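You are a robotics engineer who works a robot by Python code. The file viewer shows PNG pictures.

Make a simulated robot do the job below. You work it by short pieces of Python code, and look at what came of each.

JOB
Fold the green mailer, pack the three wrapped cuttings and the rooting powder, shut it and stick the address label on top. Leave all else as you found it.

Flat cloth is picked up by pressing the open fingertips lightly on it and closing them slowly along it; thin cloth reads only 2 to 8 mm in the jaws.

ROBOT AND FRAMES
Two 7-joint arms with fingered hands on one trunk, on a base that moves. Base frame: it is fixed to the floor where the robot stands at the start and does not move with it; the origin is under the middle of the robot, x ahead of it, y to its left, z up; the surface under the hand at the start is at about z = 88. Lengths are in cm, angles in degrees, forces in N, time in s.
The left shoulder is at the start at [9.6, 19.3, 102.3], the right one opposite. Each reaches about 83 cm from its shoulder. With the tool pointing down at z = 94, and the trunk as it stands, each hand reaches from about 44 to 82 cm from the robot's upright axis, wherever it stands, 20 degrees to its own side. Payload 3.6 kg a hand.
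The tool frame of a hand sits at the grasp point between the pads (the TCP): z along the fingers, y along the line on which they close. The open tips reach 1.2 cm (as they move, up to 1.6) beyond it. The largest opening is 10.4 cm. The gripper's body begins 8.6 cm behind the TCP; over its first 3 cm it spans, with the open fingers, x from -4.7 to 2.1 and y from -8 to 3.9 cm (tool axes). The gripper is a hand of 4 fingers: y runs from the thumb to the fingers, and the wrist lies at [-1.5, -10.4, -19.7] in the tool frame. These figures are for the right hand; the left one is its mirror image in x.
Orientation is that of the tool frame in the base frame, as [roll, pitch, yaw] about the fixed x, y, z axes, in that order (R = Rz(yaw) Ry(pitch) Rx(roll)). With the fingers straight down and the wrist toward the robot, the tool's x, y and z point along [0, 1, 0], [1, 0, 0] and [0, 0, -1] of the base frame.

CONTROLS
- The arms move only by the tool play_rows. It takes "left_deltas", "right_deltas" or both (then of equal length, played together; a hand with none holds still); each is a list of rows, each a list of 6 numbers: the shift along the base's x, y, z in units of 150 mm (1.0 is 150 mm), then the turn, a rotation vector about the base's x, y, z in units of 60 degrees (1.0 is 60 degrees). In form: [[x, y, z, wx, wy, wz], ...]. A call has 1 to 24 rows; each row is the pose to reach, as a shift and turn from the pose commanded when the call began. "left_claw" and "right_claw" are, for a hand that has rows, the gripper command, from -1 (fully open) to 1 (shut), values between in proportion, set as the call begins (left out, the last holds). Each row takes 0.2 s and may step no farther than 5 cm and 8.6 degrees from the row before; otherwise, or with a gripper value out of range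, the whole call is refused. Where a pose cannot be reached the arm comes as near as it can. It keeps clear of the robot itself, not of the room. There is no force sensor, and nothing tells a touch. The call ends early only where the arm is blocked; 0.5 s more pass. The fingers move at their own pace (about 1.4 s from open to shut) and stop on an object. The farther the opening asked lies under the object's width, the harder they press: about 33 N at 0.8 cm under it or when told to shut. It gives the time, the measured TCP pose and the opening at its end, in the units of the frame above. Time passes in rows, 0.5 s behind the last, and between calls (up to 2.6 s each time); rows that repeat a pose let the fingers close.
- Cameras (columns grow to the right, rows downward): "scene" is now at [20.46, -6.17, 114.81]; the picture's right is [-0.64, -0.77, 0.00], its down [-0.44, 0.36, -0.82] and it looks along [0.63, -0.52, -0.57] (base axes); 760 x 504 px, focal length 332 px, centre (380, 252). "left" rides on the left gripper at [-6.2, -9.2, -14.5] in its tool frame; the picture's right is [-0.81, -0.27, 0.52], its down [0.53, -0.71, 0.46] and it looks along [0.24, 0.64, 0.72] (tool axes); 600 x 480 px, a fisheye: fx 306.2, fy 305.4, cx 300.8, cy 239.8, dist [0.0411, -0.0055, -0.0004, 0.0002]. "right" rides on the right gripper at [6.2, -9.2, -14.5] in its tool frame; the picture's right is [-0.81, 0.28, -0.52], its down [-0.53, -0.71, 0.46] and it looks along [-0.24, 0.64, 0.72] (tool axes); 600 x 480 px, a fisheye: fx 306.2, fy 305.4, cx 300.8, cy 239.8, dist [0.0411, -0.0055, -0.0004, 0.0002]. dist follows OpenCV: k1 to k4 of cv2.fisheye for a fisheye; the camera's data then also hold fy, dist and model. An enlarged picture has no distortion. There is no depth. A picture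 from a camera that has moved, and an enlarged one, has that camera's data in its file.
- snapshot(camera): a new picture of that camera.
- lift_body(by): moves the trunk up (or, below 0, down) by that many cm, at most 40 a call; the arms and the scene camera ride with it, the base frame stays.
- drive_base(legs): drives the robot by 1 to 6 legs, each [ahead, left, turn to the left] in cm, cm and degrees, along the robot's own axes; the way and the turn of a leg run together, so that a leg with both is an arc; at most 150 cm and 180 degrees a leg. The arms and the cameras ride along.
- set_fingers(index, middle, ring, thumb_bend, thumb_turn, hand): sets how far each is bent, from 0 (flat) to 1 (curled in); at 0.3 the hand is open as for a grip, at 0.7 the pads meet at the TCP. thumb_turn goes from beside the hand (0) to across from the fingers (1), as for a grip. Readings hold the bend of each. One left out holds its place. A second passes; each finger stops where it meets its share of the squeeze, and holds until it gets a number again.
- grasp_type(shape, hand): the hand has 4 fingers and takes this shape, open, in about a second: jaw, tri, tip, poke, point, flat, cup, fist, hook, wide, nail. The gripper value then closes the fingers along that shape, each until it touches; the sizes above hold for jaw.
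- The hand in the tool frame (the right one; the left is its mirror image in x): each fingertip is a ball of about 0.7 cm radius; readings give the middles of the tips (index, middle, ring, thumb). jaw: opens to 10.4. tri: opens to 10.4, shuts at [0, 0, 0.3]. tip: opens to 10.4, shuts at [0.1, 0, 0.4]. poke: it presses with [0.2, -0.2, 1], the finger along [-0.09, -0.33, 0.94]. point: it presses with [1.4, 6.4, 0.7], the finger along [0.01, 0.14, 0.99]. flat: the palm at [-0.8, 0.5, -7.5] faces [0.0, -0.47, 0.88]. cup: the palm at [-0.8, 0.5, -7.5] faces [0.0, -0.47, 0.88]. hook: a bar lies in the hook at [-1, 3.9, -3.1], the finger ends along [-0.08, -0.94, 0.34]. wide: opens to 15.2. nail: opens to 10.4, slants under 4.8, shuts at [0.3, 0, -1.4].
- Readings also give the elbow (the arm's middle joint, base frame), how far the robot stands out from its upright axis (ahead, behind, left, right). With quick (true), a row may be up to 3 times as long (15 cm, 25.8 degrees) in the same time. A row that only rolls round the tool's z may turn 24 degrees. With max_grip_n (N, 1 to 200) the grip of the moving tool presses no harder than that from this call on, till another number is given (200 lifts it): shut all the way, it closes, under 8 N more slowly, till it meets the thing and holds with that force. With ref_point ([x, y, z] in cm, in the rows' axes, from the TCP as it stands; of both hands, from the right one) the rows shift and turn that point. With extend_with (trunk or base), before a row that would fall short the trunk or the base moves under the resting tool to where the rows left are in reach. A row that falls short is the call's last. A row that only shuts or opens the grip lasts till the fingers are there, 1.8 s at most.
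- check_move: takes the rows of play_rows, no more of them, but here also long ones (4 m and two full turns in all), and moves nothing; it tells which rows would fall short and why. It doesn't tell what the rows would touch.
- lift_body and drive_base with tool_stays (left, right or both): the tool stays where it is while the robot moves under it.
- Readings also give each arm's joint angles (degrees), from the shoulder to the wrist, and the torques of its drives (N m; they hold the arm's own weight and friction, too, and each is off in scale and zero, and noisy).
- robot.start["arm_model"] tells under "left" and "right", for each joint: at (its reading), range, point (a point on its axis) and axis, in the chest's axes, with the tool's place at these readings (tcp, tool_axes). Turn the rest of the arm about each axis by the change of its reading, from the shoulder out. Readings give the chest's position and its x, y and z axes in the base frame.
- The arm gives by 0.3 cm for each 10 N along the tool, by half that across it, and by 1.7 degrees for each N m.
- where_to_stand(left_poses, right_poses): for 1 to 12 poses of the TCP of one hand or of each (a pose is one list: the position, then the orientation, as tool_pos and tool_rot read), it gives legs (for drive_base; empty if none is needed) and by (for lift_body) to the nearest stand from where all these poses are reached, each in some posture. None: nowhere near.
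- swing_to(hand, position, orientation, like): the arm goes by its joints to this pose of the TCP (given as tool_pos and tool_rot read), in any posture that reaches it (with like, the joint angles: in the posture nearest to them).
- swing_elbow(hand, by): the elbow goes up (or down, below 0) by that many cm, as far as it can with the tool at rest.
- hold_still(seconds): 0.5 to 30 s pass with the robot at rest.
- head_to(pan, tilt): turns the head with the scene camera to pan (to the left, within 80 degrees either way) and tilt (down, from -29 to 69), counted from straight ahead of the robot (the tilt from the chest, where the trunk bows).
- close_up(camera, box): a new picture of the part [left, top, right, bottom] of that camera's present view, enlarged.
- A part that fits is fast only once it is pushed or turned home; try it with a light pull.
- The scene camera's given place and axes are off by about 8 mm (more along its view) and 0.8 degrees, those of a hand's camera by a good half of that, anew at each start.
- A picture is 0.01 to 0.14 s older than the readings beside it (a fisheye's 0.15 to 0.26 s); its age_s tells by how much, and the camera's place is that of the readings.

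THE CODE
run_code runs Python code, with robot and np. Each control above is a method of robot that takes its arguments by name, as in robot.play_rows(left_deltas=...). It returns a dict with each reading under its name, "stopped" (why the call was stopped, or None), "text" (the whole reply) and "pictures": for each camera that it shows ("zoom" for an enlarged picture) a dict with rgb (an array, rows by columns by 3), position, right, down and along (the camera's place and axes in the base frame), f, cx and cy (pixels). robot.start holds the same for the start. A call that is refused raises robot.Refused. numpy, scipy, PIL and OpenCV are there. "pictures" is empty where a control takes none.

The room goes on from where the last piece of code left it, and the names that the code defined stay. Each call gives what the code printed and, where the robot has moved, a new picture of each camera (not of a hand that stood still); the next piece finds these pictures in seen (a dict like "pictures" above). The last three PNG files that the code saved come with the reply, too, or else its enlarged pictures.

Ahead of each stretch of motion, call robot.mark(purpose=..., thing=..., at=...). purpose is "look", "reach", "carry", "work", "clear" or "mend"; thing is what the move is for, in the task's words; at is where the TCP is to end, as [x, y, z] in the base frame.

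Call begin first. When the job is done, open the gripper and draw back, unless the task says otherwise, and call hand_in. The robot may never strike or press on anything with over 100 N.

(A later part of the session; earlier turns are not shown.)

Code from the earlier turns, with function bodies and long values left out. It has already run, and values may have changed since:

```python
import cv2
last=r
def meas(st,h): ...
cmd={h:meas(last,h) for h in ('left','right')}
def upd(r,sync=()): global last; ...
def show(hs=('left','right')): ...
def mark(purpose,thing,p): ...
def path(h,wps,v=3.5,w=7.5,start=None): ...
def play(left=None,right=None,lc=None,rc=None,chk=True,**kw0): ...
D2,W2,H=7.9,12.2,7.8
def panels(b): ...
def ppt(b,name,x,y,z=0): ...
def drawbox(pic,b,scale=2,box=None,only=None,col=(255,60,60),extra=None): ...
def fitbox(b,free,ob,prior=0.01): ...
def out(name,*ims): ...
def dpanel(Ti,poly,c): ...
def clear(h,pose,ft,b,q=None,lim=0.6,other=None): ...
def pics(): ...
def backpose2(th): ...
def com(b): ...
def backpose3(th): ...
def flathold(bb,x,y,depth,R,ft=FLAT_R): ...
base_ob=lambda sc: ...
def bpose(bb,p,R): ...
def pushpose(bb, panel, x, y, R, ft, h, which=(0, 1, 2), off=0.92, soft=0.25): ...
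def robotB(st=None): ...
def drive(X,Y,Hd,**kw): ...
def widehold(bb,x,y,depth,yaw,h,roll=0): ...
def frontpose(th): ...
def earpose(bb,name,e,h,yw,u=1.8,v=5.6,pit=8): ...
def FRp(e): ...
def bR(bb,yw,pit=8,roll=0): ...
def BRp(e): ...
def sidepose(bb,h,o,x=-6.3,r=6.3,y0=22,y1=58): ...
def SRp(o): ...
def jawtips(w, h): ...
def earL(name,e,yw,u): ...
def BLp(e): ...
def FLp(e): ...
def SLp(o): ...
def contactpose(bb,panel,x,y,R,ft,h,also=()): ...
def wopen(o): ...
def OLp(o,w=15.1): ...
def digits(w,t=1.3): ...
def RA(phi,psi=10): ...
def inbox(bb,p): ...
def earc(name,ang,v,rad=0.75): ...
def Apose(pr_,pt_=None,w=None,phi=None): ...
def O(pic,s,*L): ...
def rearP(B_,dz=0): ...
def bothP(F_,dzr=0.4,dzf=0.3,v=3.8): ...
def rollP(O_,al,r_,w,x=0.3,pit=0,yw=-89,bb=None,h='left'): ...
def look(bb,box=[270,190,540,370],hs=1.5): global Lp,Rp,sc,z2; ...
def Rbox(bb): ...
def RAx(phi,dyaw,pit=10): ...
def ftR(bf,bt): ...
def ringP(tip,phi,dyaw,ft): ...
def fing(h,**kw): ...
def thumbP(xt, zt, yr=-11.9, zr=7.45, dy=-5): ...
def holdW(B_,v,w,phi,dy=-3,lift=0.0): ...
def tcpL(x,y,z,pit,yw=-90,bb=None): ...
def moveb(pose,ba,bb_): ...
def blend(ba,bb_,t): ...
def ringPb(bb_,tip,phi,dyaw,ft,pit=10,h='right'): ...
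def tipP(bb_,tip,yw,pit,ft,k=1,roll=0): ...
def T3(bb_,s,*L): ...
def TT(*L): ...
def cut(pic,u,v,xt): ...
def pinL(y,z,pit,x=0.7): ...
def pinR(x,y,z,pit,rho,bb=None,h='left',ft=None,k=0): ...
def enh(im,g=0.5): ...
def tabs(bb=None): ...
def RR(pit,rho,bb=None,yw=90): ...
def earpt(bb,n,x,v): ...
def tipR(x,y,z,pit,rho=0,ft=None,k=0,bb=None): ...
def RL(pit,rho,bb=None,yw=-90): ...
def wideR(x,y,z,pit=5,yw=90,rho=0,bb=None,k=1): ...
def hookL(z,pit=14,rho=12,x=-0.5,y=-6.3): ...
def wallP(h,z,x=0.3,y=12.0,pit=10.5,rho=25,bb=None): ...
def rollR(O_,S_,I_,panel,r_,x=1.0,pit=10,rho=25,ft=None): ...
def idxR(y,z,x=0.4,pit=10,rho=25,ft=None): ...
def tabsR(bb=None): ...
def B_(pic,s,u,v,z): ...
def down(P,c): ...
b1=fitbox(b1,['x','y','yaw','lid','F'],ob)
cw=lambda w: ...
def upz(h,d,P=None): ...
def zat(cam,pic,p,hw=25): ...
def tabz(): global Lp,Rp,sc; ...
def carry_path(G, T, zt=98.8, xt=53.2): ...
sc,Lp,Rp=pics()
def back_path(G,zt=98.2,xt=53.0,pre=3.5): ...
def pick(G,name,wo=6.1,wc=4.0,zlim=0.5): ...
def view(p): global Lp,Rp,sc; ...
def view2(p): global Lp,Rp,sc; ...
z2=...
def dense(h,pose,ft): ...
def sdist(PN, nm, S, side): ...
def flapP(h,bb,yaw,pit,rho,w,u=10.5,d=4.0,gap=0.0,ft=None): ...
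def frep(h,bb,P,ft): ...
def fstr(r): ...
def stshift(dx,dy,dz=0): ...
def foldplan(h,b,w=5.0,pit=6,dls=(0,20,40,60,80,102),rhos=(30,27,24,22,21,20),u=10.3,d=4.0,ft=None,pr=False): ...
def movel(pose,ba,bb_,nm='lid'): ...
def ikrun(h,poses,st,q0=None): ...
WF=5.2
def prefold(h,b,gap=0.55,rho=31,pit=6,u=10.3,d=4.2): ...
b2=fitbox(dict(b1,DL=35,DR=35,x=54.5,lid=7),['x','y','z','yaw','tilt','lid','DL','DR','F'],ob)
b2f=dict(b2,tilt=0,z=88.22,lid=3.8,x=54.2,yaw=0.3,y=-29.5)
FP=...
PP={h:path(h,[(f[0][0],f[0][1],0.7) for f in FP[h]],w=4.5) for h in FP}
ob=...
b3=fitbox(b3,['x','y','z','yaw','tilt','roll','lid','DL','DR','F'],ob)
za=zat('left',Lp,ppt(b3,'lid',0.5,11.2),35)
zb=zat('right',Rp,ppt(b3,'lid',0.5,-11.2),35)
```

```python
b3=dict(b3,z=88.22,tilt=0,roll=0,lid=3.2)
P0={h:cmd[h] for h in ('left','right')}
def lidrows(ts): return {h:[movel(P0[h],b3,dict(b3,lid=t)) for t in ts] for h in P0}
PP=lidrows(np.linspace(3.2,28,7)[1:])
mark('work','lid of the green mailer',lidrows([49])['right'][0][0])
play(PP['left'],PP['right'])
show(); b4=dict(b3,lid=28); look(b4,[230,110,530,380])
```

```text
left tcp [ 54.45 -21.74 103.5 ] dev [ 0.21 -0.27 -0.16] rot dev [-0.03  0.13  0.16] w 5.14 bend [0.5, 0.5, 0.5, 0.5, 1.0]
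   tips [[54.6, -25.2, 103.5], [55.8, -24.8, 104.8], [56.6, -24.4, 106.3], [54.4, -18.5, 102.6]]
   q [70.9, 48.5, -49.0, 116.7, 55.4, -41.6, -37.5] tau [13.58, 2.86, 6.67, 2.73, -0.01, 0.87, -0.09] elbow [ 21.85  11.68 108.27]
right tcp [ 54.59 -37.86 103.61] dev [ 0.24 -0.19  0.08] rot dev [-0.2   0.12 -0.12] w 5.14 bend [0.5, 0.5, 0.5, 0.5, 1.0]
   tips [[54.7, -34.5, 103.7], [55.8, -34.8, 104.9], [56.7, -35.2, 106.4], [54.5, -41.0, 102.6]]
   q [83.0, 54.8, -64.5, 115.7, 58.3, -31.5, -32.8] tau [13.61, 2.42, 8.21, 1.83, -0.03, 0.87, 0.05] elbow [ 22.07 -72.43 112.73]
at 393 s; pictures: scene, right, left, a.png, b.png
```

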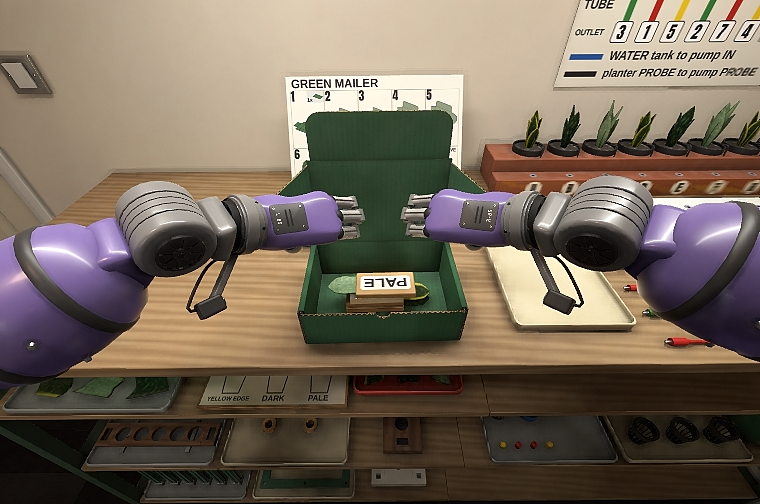

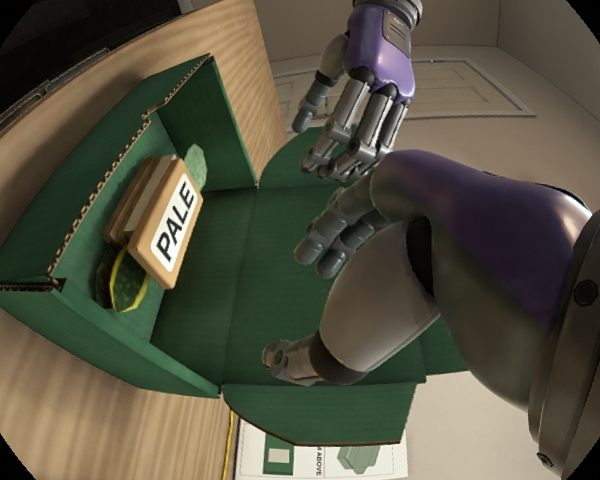

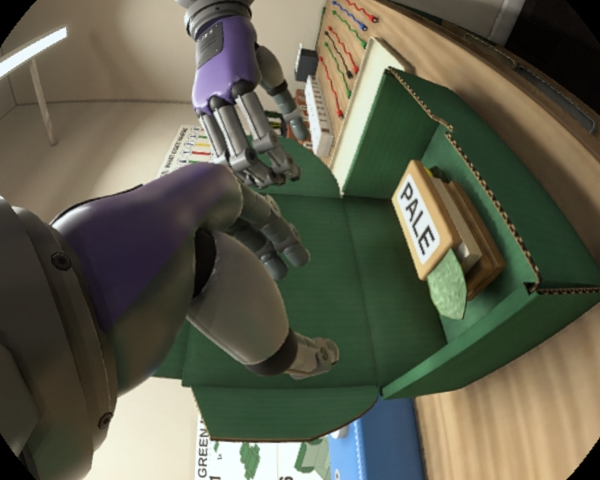

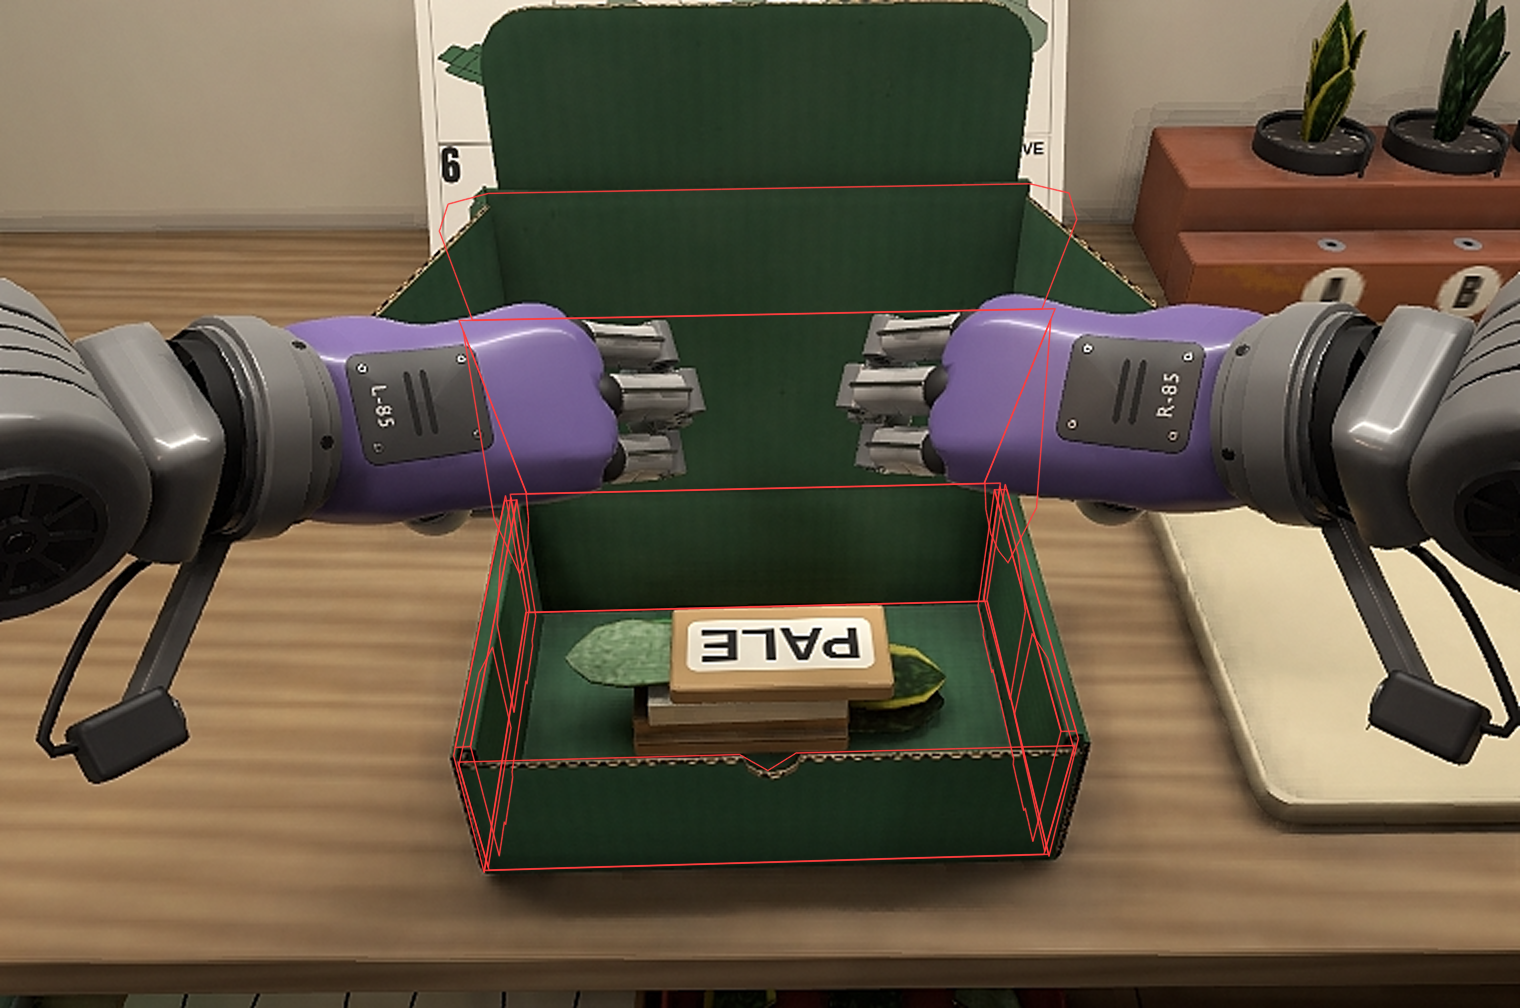

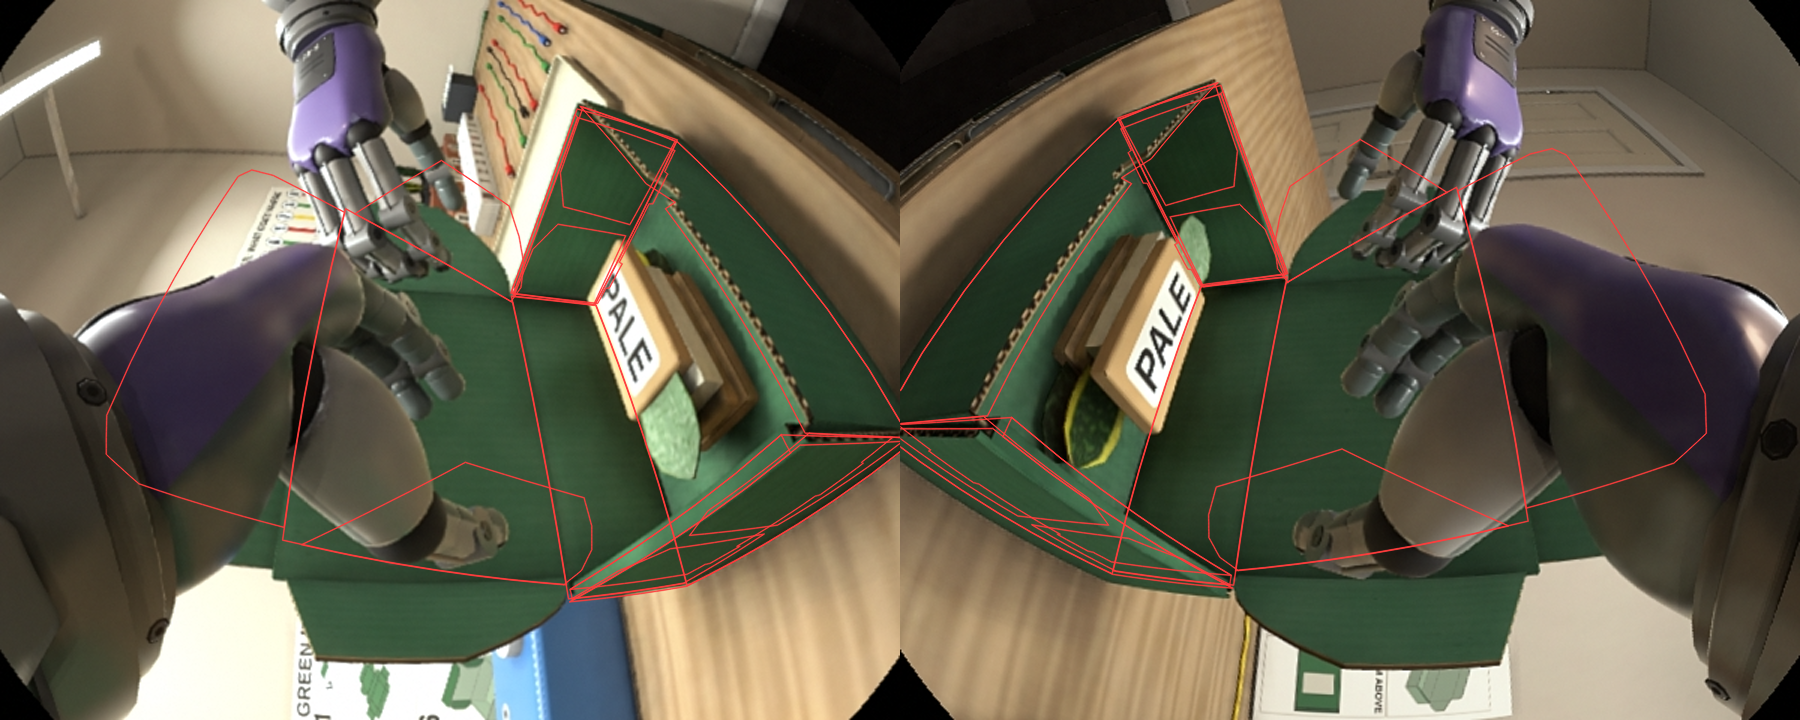

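```python
ob=O(z2,2,('F',-H,12,457,767),('F',-H,-12,1081,750),('F',-H+1.1,0,772,776),('base',-7.9,12,487,872),('base',-7.9,-12,1055,857),('lid',15.35,11.2,484,190),('lid',15.35,-11.2,1028,182))
ob+=O(Lp,1,('F',-H,12,538,291),('lid',15.35,11.2,182,386),('DL',12.3,6.9,211,439),('DL',6.7,6.9,310,440),('F',-H,-12,391,68),('OL',8,7.85,383,397))
ob+=O(Rp,1,('F',-H,-12,49,280),('lid',15.35,-11.2,426,382),('DR',12.3,-6.9,401,442),('DR',6.7,-6.9,296,444),('F',-H,12,211,55),('OR',8,-7.85,220,396))
b4=fitbox(dict(b3,DL=45,DR=45,lid=0),['x','y','yaw','lid','DL','DR','F'],ob)
out('a.png',drawbox(z2,b4,2)); out('b.png',drawbox(Lp,b4,1.5),drawbox(Rp,b4,1.5))
```

```text
{'x': 54.0, 'y': -29.67, 'yaw': 1.03, 'lid': -1.7, 'DL': 51.54, 'DR': 49.31, 'F': 86.96} res [1.6 0.2 0.8 1.5 1.7 1.1 0.3 9.6 0.8 4.  1.7 4.9 4.3 3.6 3.2 1.7 1.2 1.3 1.5]
at 393 s; pictures: a.png, b.png
```

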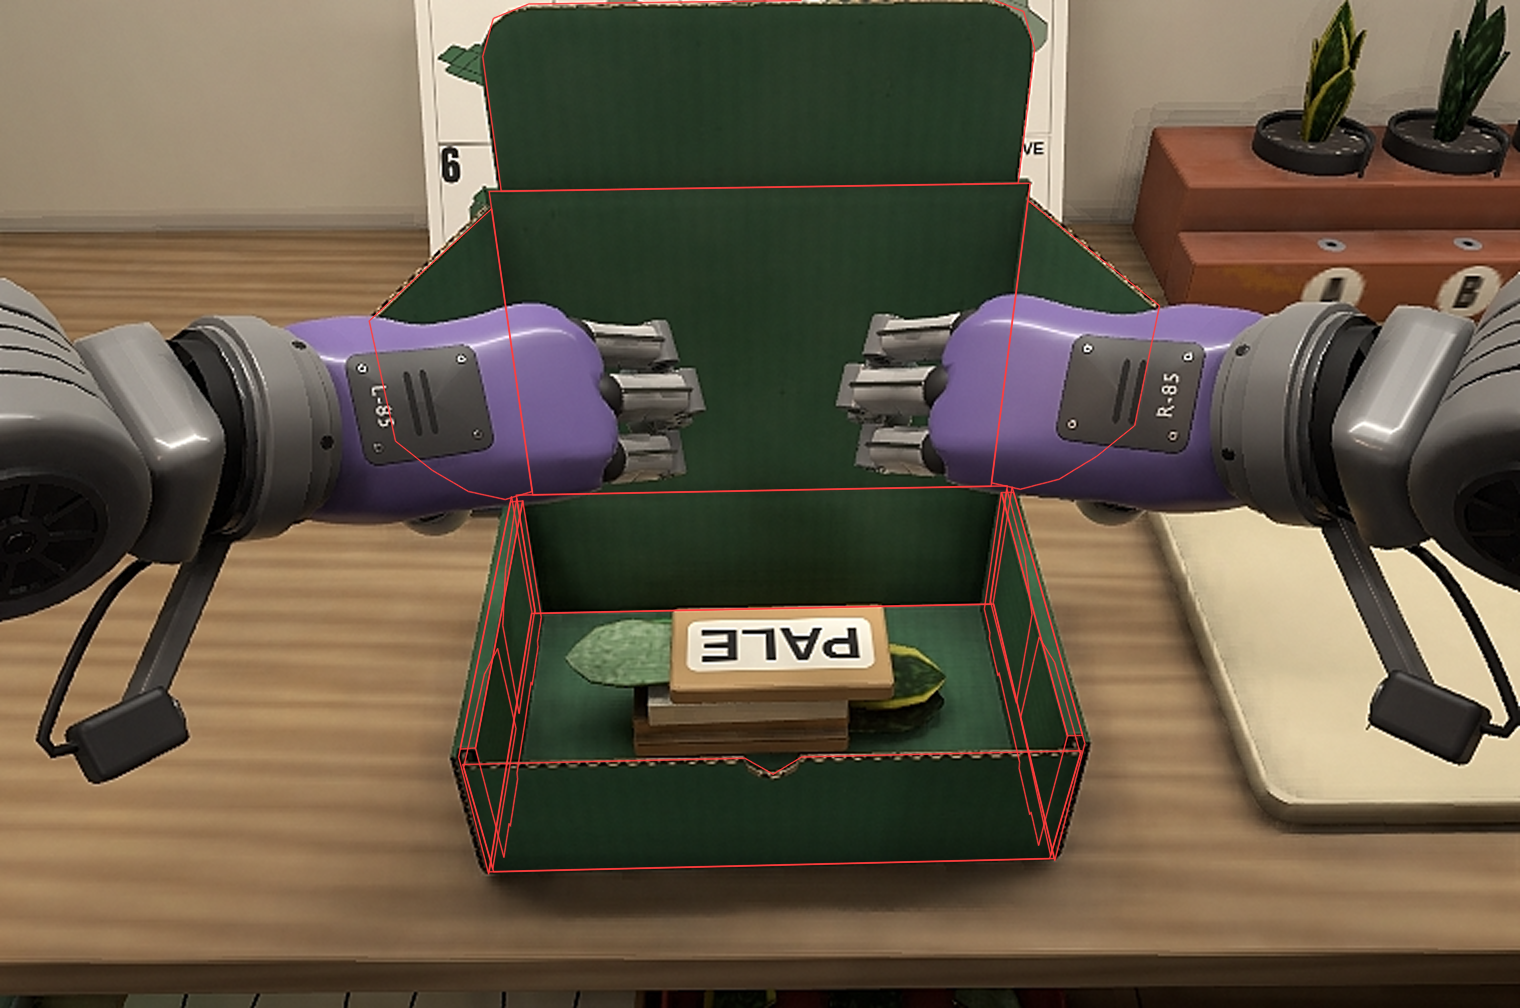

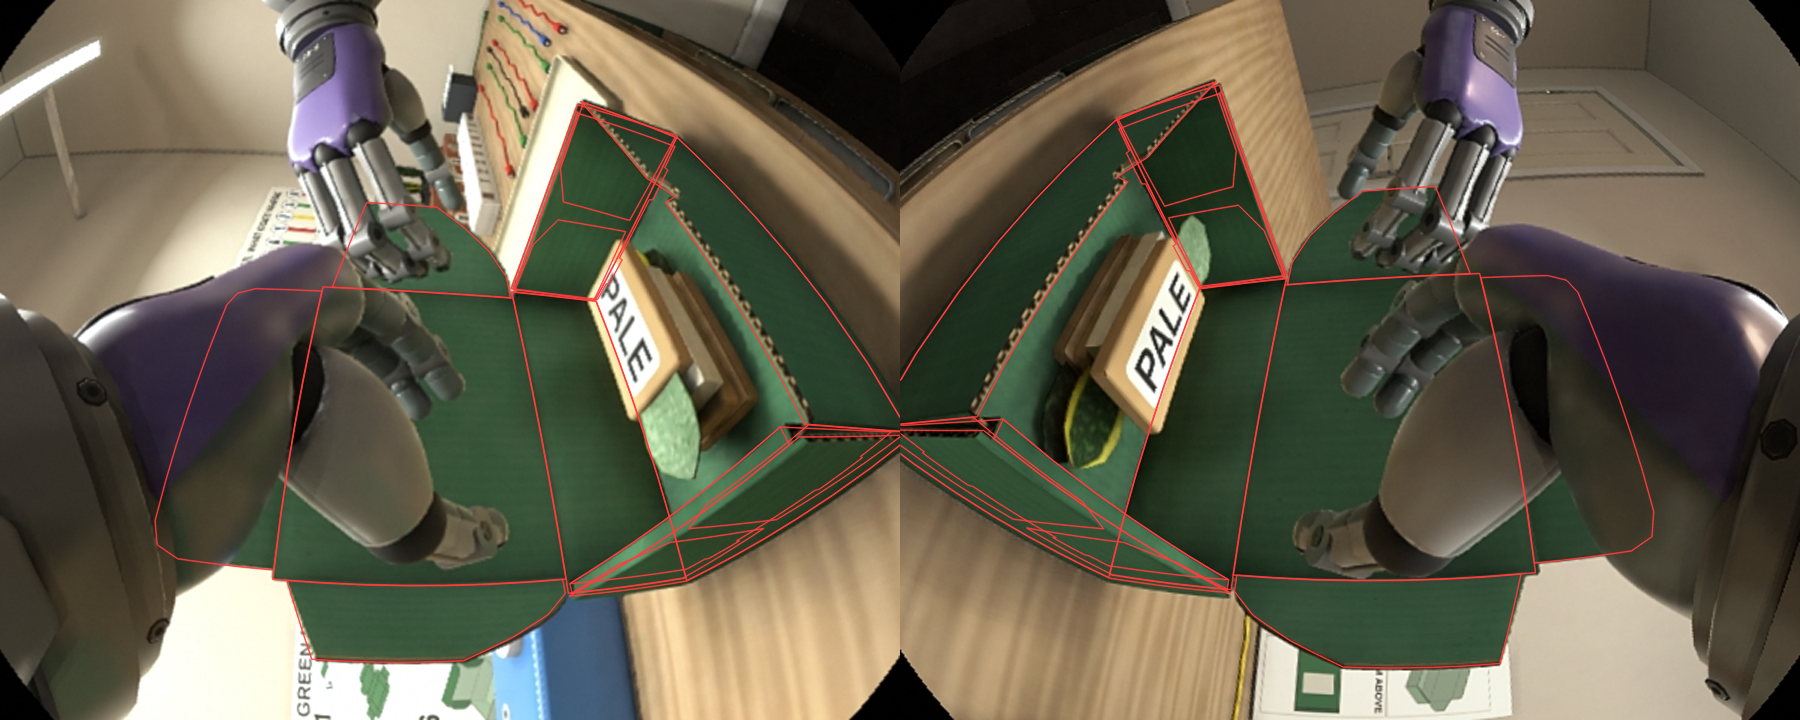

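```python
def pinchP(h,bb,dl=96,u=10.2,d=4.0,rho=20,pit=6):
    s=1 if h=='left' else -1; nm='DL' if h=='left' else 'DR'; b=dict(bb,DL=dl,DR=dl); th=bb['lid']+bb['B']-90
    R=(RL if h=='left' else RR)(pit,rho+th,b,yw=-s*(180-dl+(-2.5)))
    return ppt(b,nm,u,s*d,-0.12)-R@np.array([0,0,0.35]),R
b4=dict(b4,y=-29.6)
PN_={}
for h in ('left','right'):
    s=1 if h=='left' else -1
    Pp=pinchP(h,b4); W2_=(Pp[0]+[0,s*1.0,0],Pp[1]); W1_=(Pp[0]+[-4.2,s*1.4,-1.2],(RL if h=='left' else RR)(6,32,b4,yw=-s*81))
    PN_[h]=(W1_,W2_,Pp)
    print(h,Pp[0],'pinched:',fstr(frep(h,dict(b4,DL=96,DR=96),Pp,jawtips(0.2,h))))
    for i,X in enumerate(path(h,[W1_,W2_],v=1.3,w=4)):
        w_=min(11.5,5.2+2.0*i); D=dense(h,X,jawtips(w_,h)); PN=panels(b4)
        m=min((min((dpanel(np.linalg.inv(PN[n][0]),PN[n][1],c)[0]-r,s_) for s_,c,r in D),n) for n in ('lid','tuck','DL','DR'))
        print('  ',np.round(X[0],1),w_,m)
bp=dict(b4,DL=96,DR=96)
for h in ('left','right'):
    seq=[PN_[h][2]]+[movel(PN_[h][2],bp,dict(bp,lid=t)) for t in (20,40,55)]; seq.append(upz(h,7,seq[-1]))
    for r,X,t in zip(ikrun(h,seq,last),seq,(0,20,40,55,55)): print(h,np.round(X[0],1),*r,[c for c in clear(h,X,jawtips(0.2,h),dict(bp,lid=t),r[0],1.5) if not c.startswith('D')])
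```

```text
left [ 58.55 -18.58 106.78] pinched: th/flap -0.0 th_100[10.1  4.1] | f/lid 0.7 f2_75[13.1  8.8] | f/flap -0.2 f2_100 | f/tuck 1.1 f2_50 | b/tuck 2.4 palm | b/lid 3.4 th_100 | b/flap 3.7 palm
   [ 54.3 -20.4 104.1] 5.2 ((np.float64(3.4404536284726728), 'th_100'), 'DL')
   [ 54.3 -19.3 104.6] 7.2 ((np.float64(2.28142152885621), 'th_100'), 'DL')
   [ 54.3 -18.3 105.1] 9.2 ((np.float64(2.3908747579016287), 'th_100'), 'DL')
   [ 54.4 -17.2 105.6] 11.2 ((np.float64(3.739176328370257), 'th_100'), 'DL')
   [ 55.4 -17.3 105.9] 11.5 ((np.float64(3.135293053277391), 'th_100'), 'DL')
   [ 56.5 -17.4 106.2] 11.5 ((np.float64(2.5016585098700714), 'th_100'), 'DL')
   [ 57.5 -17.5 106.5] 11.5 ((np.float64(1.4438016004022376), 'f2_100'), 'lid')
   [ 58.6 -17.6 106.8] 11.5 ((np.float64(0.2715635366667887), 'f2_100'), 'lid')
right [ 58.94 -40.45 106.78] pinched: th/flap -0.0 th_100[10.1 -4.1] | f/lid 0.7 f2_75[13.1 -8.8] | f/flap -0.2 f2_100 | f/tuck 1.1 f2_50 | b/tuck 2.4 palm | b/lid 3.4 th_100 | b/flap 3.7 palm
   [ 54.5 -38.7 104. ] 5.2 ((np.float64(3.9024655950257117), 'th_100'), 'DR')
   [ 54.5 -39.8 104.6] 7.2 ((np.float64(2.7019249576424964), 'th_100'), 'DR')
   [ 54.6 -40.8 105.1] 9.2 ((np.float64(2.57201560963095), 'th_100'), 'DR')
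   [ 54.7 -41.9 105.6] 11.2 ((np.float64(3.6842337823322477), 'th_100'), 'DR')
   [ 55.8 -41.8 105.9] 11.5 ((np.float64(3.0519662672612027), 'th_100'), 'DR')
   [ 56.8 -41.7 106.2] 11.5 ((np.float64(2.3735481116189057), 'th_100'), 'DR')
   [ 57.9 -41.6 106.5] 11.5 ((np.float64(1.483295659307969), 'f2_100'), 'lid')
   [ 58.9 -41.5 106.8] 11.5 ((np.float64(0.3074672265810878), 'f2_100'), 'lid')
left [ 58.6 -18.6 106.8] [ 92  37 -49  83  91 -72 -51] 0.0 [ 29   7 114] ['lid:f2_75 0.3in', 'tuck:f2_50 0.6in']
left [ 54.8 -18.6 104.8] [ 76  50 -45 111  74 -51 -48] 0.0 [ 23  12 110] ['lid:f2_75 0.7in', 'tuck:f2_50 1.1in']
left [ 52.3 -18.7 101.8] [ 54  54 -39 123  50 -32 -49] 0.0 [ 16  14 106] ['lid:f2_75 0.7in', 'tuck:f2_50 1.1in']
left [ 51.1 -18.7  99.1] [ 37  50 -33 123  34 -16 -57] 0.0 [ 12  13 101] ['lid:f2_75 0.7in', 'tuck:f2_50 1.1in']
left [ 44.4 -18.1 101. ] [ 20  52 -21 137  28 -20 -53] 0.0 [  6  14 102] []
right [ 58.9 -40.5 106.8] [ 97  39 -56  80  97 -69 -55] 0.0 [ 29 -66 116] ['lid:f2_75 0.3in', 'tuck:f2_50 0.6in']
right [ 55.2 -40.5 104.8] [ 82  52 -54 108  82 -46 -53] 0.0 [ 23 -72 112] ['lid:f2_75 0.7in', 'tuck:f2_50 1.1in']
right [ 52.6 -40.6 101.8] [ 61  58 -47 121  56 -26 -51] 0.0 [ 17 -74 108] ['lid:f2_75 0.7in', 'tuck:f2_50 1.1in']
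right [ 51.5 -40.6  99.1] [ 42  54 -39 120  39 -12 -59] 0.0 [ 12 -73 104] ['lid:f2_75 0.7in', 'tuck:f2_50 1.1in']
right [ 44.8 -41.4 101. ] [ 23  57 -23 135  34 -15 -55] 0.0 [  6 -74 104] []
at 393 s; pictures: none, as the robot has not moved
```

```python
mark('mend','dust flaps of the green mailer',PN_['right'][2][0])
PP={h:path(h,[PN_[h][0],(PN_[h][2][0]+[0,0.5 if h=='left' else -0.5,0],PN_[h][2][1])],v=1.4,w=5) for h in PN_}
play(PP['left'],PP['right'],lc=cw(10.2),rc=cw(10.2))
print(last['left_grip_width'],last['right_grip_width'])
PP={h:path(h,[PN_[h][2]],v=0.2)+[PN_[h][2]]*5 for h in PN_}
play(PP['left'],PP['right'],lc=1,rc=1,max_grip_n=25)
show(); look(bp,[230,90,530,360])
```

```text
10.36 9.77
left tcp [ 58.6  -18.85 106.78] dev [ 0.05 -0.27 -0.  ] rot dev [-0.09 -0.2   0.28] w 8.03 bend [0.32, 0.53, 0.54, 0.36, 0.98]
   tips [[58.9, -24.4, 107.0], [60.1, -21.5, 107.2], [61.6, -21.2, 108.0], [57.8, -13.5, 105.8]]
   q [92.6, 37.6, -51.4, 82.7, 91.7, -69.7, -50.9] tau [17.72, 1.72, 6.55, 2.53, 0.41, 0.64, -0.14] elbow [ 28.87   7.27 114.53]
right tcp [ 59.13 -40.55 106.75] dev [ 0.19 -0.1  -0.03] rot dev [-0.07  0.02 -0.1 ] w 6.78 bend [0.5, 0.53, 0.54, 0.36, 0.98]
   tips [[59.1, -37.2, 106.7], [60.5, -37.9, 107.1], [62.0, -38.1, 107.9], [58.8, -45.7, 105.7]]
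   q [103.0, 40.8, -68.1, 78.7, 105.0, -62.8, -57.3] tau [17.32, 0.48, 7.98, 1.51, 0.5, 0.7, 0.04] elbow [ 29.26 -66.91 118.58]
at 397 s; pictures: scene, right, left, a.png, b.png
```

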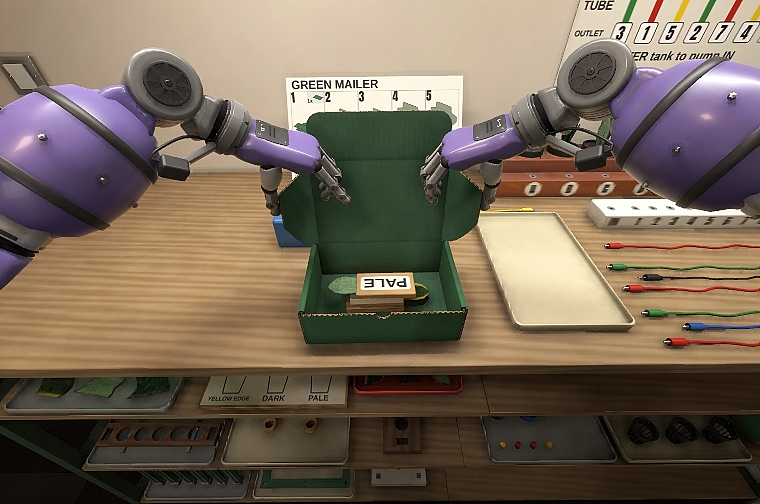

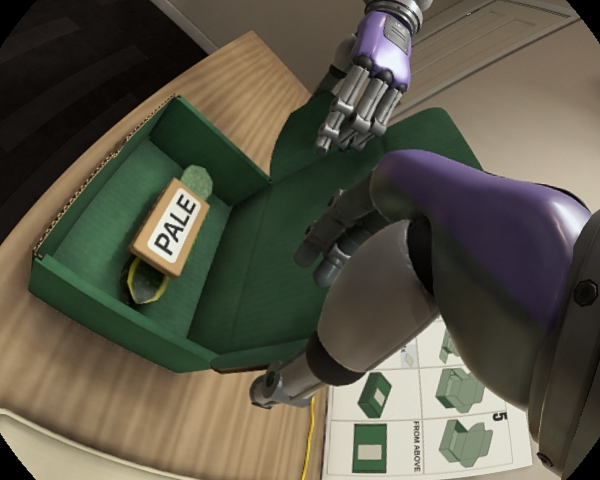

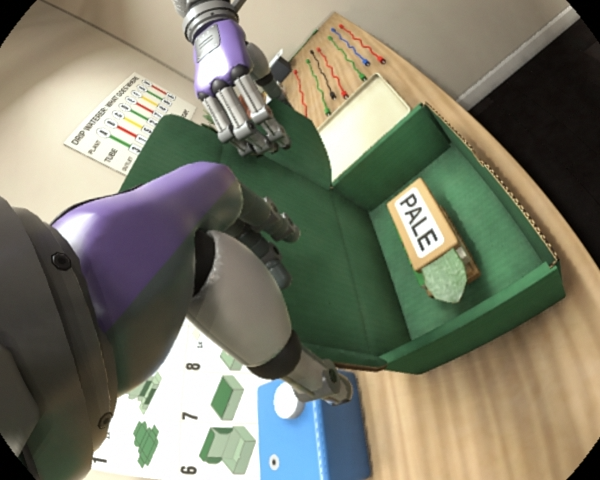

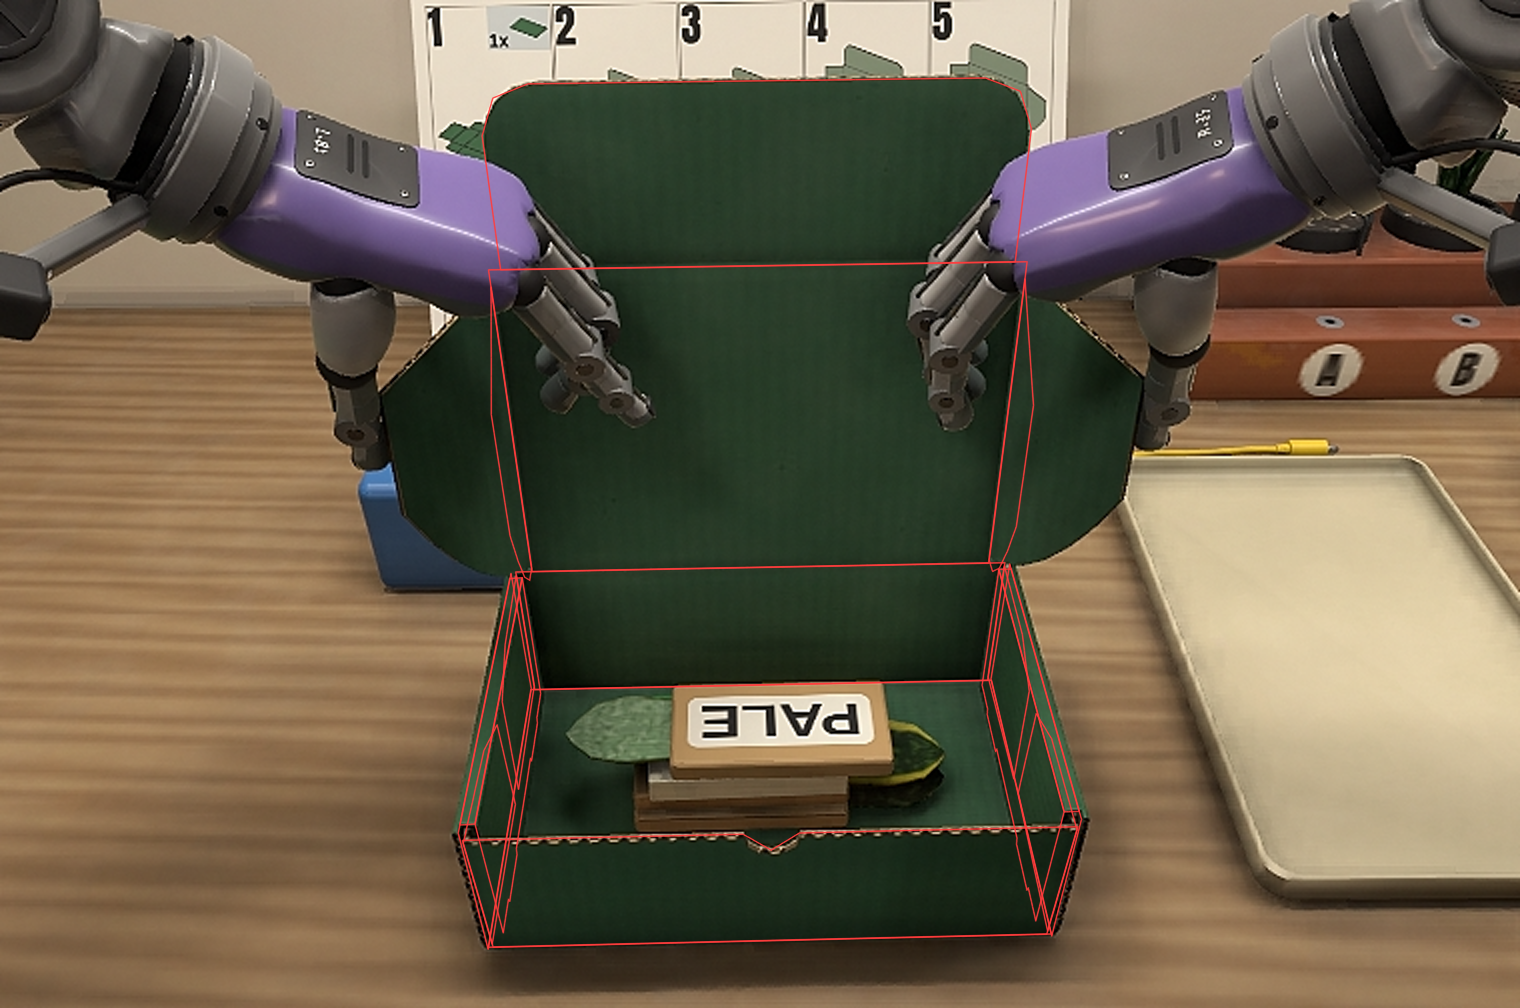

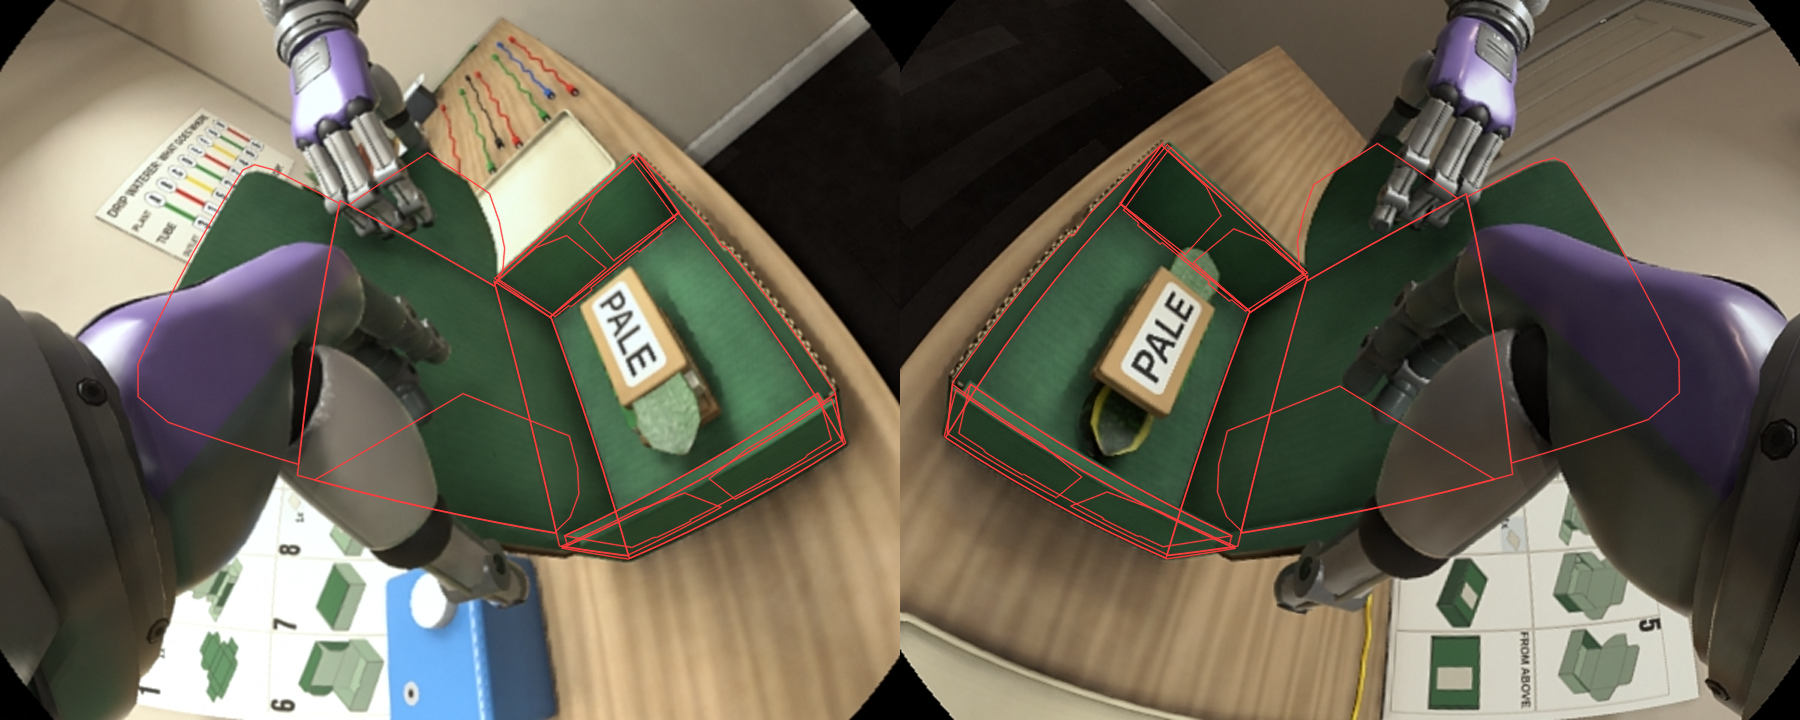

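```python
r=robot.snapshot(camera='scene'); print(r['text'][:1500])
```

```text
taken
at 399 s; pictures: none, as the robot has not moved
```

```python
look(bp,[230,90,530,360])
```

```text
at 399 s; pictures: a.png, b.png
```

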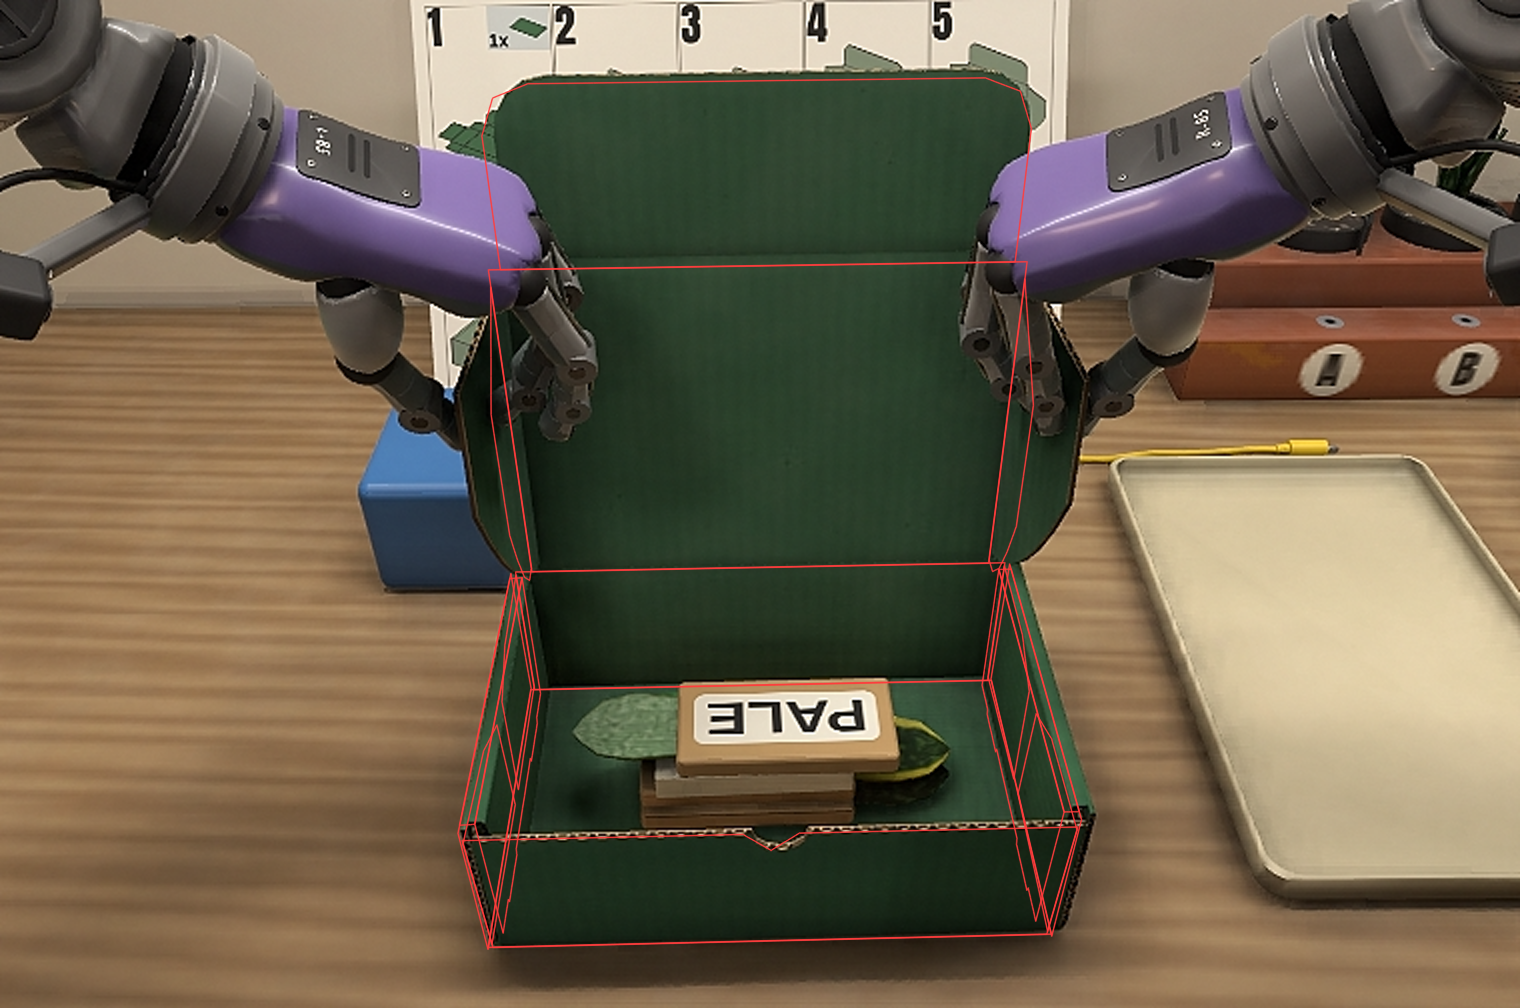

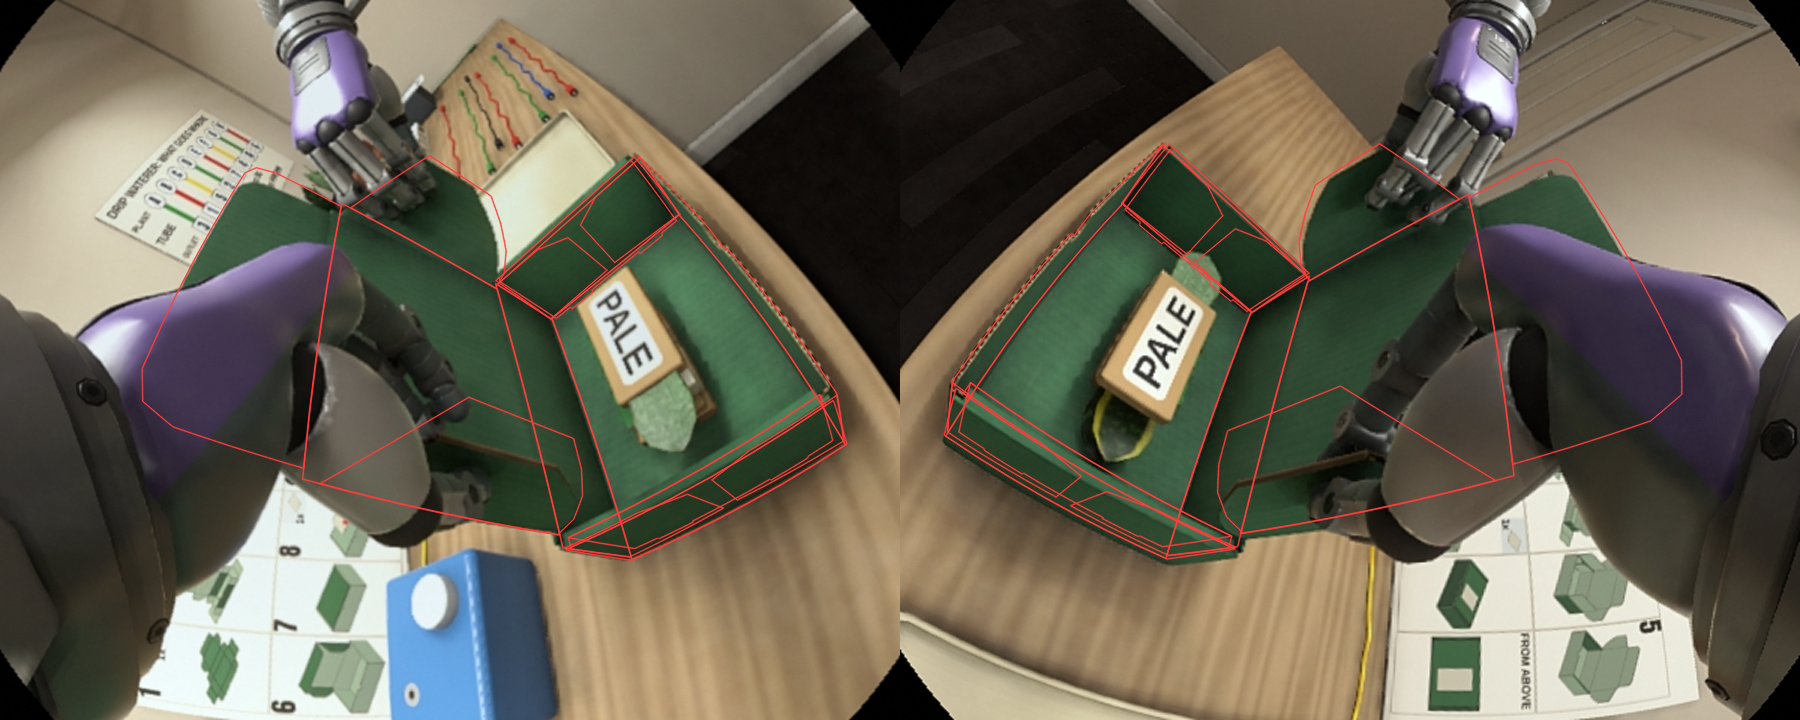

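```python
upd(robot.hold_still(seconds=1.2)); show(); look(bp,[230,90,530,360])
```

```text
left tcp [ 58.62 -18.91 106.83] dev [ 0.07 -0.33  0.05] rot dev [ 0.01 -0.19 -0.39] w 0.95 bend [0.71, 0.72, 0.71, 0.62, 1.0]
   tips [[58.3, -19.8, 106.8], [59.7, -18.8, 106.9], [61.3, -18.8, 107.6], [58.3, -17.5, 106.6]]
   q [92.7, 37.4, -51.4, 82.5, 92.0, -69.9, -51.4] tau [18.0, 3.62, 6.83, 0.97, -0.3, 0.14, 0.03] elbow [ 29.15   6.93 114.62]
right tcp [ 59.1  -40.26 106.84] dev [0.16 0.19 0.06] rot dev [-0.08 -0.08  0.2 ] w 0.17 bend [0.75, 0.73, 0.71, 0.58, 1.0]
   tips [[58.5, -41.2, 106.7], [60.2, -40.8, 107.0], [61.7, -40.4, 107.7], [58.9, -42.4, 106.4]]
   q [103.0, 40.6, -68.0, 78.5, 105.2, -62.9, -57.7] tau [17.53, 2.55, 8.22, 0.04, -0.01, 0.43, 0.14] elbow [ 29.37 -66.92 118.56]
at 400 s; pictures: scene, right, left, a.png, b.png
```

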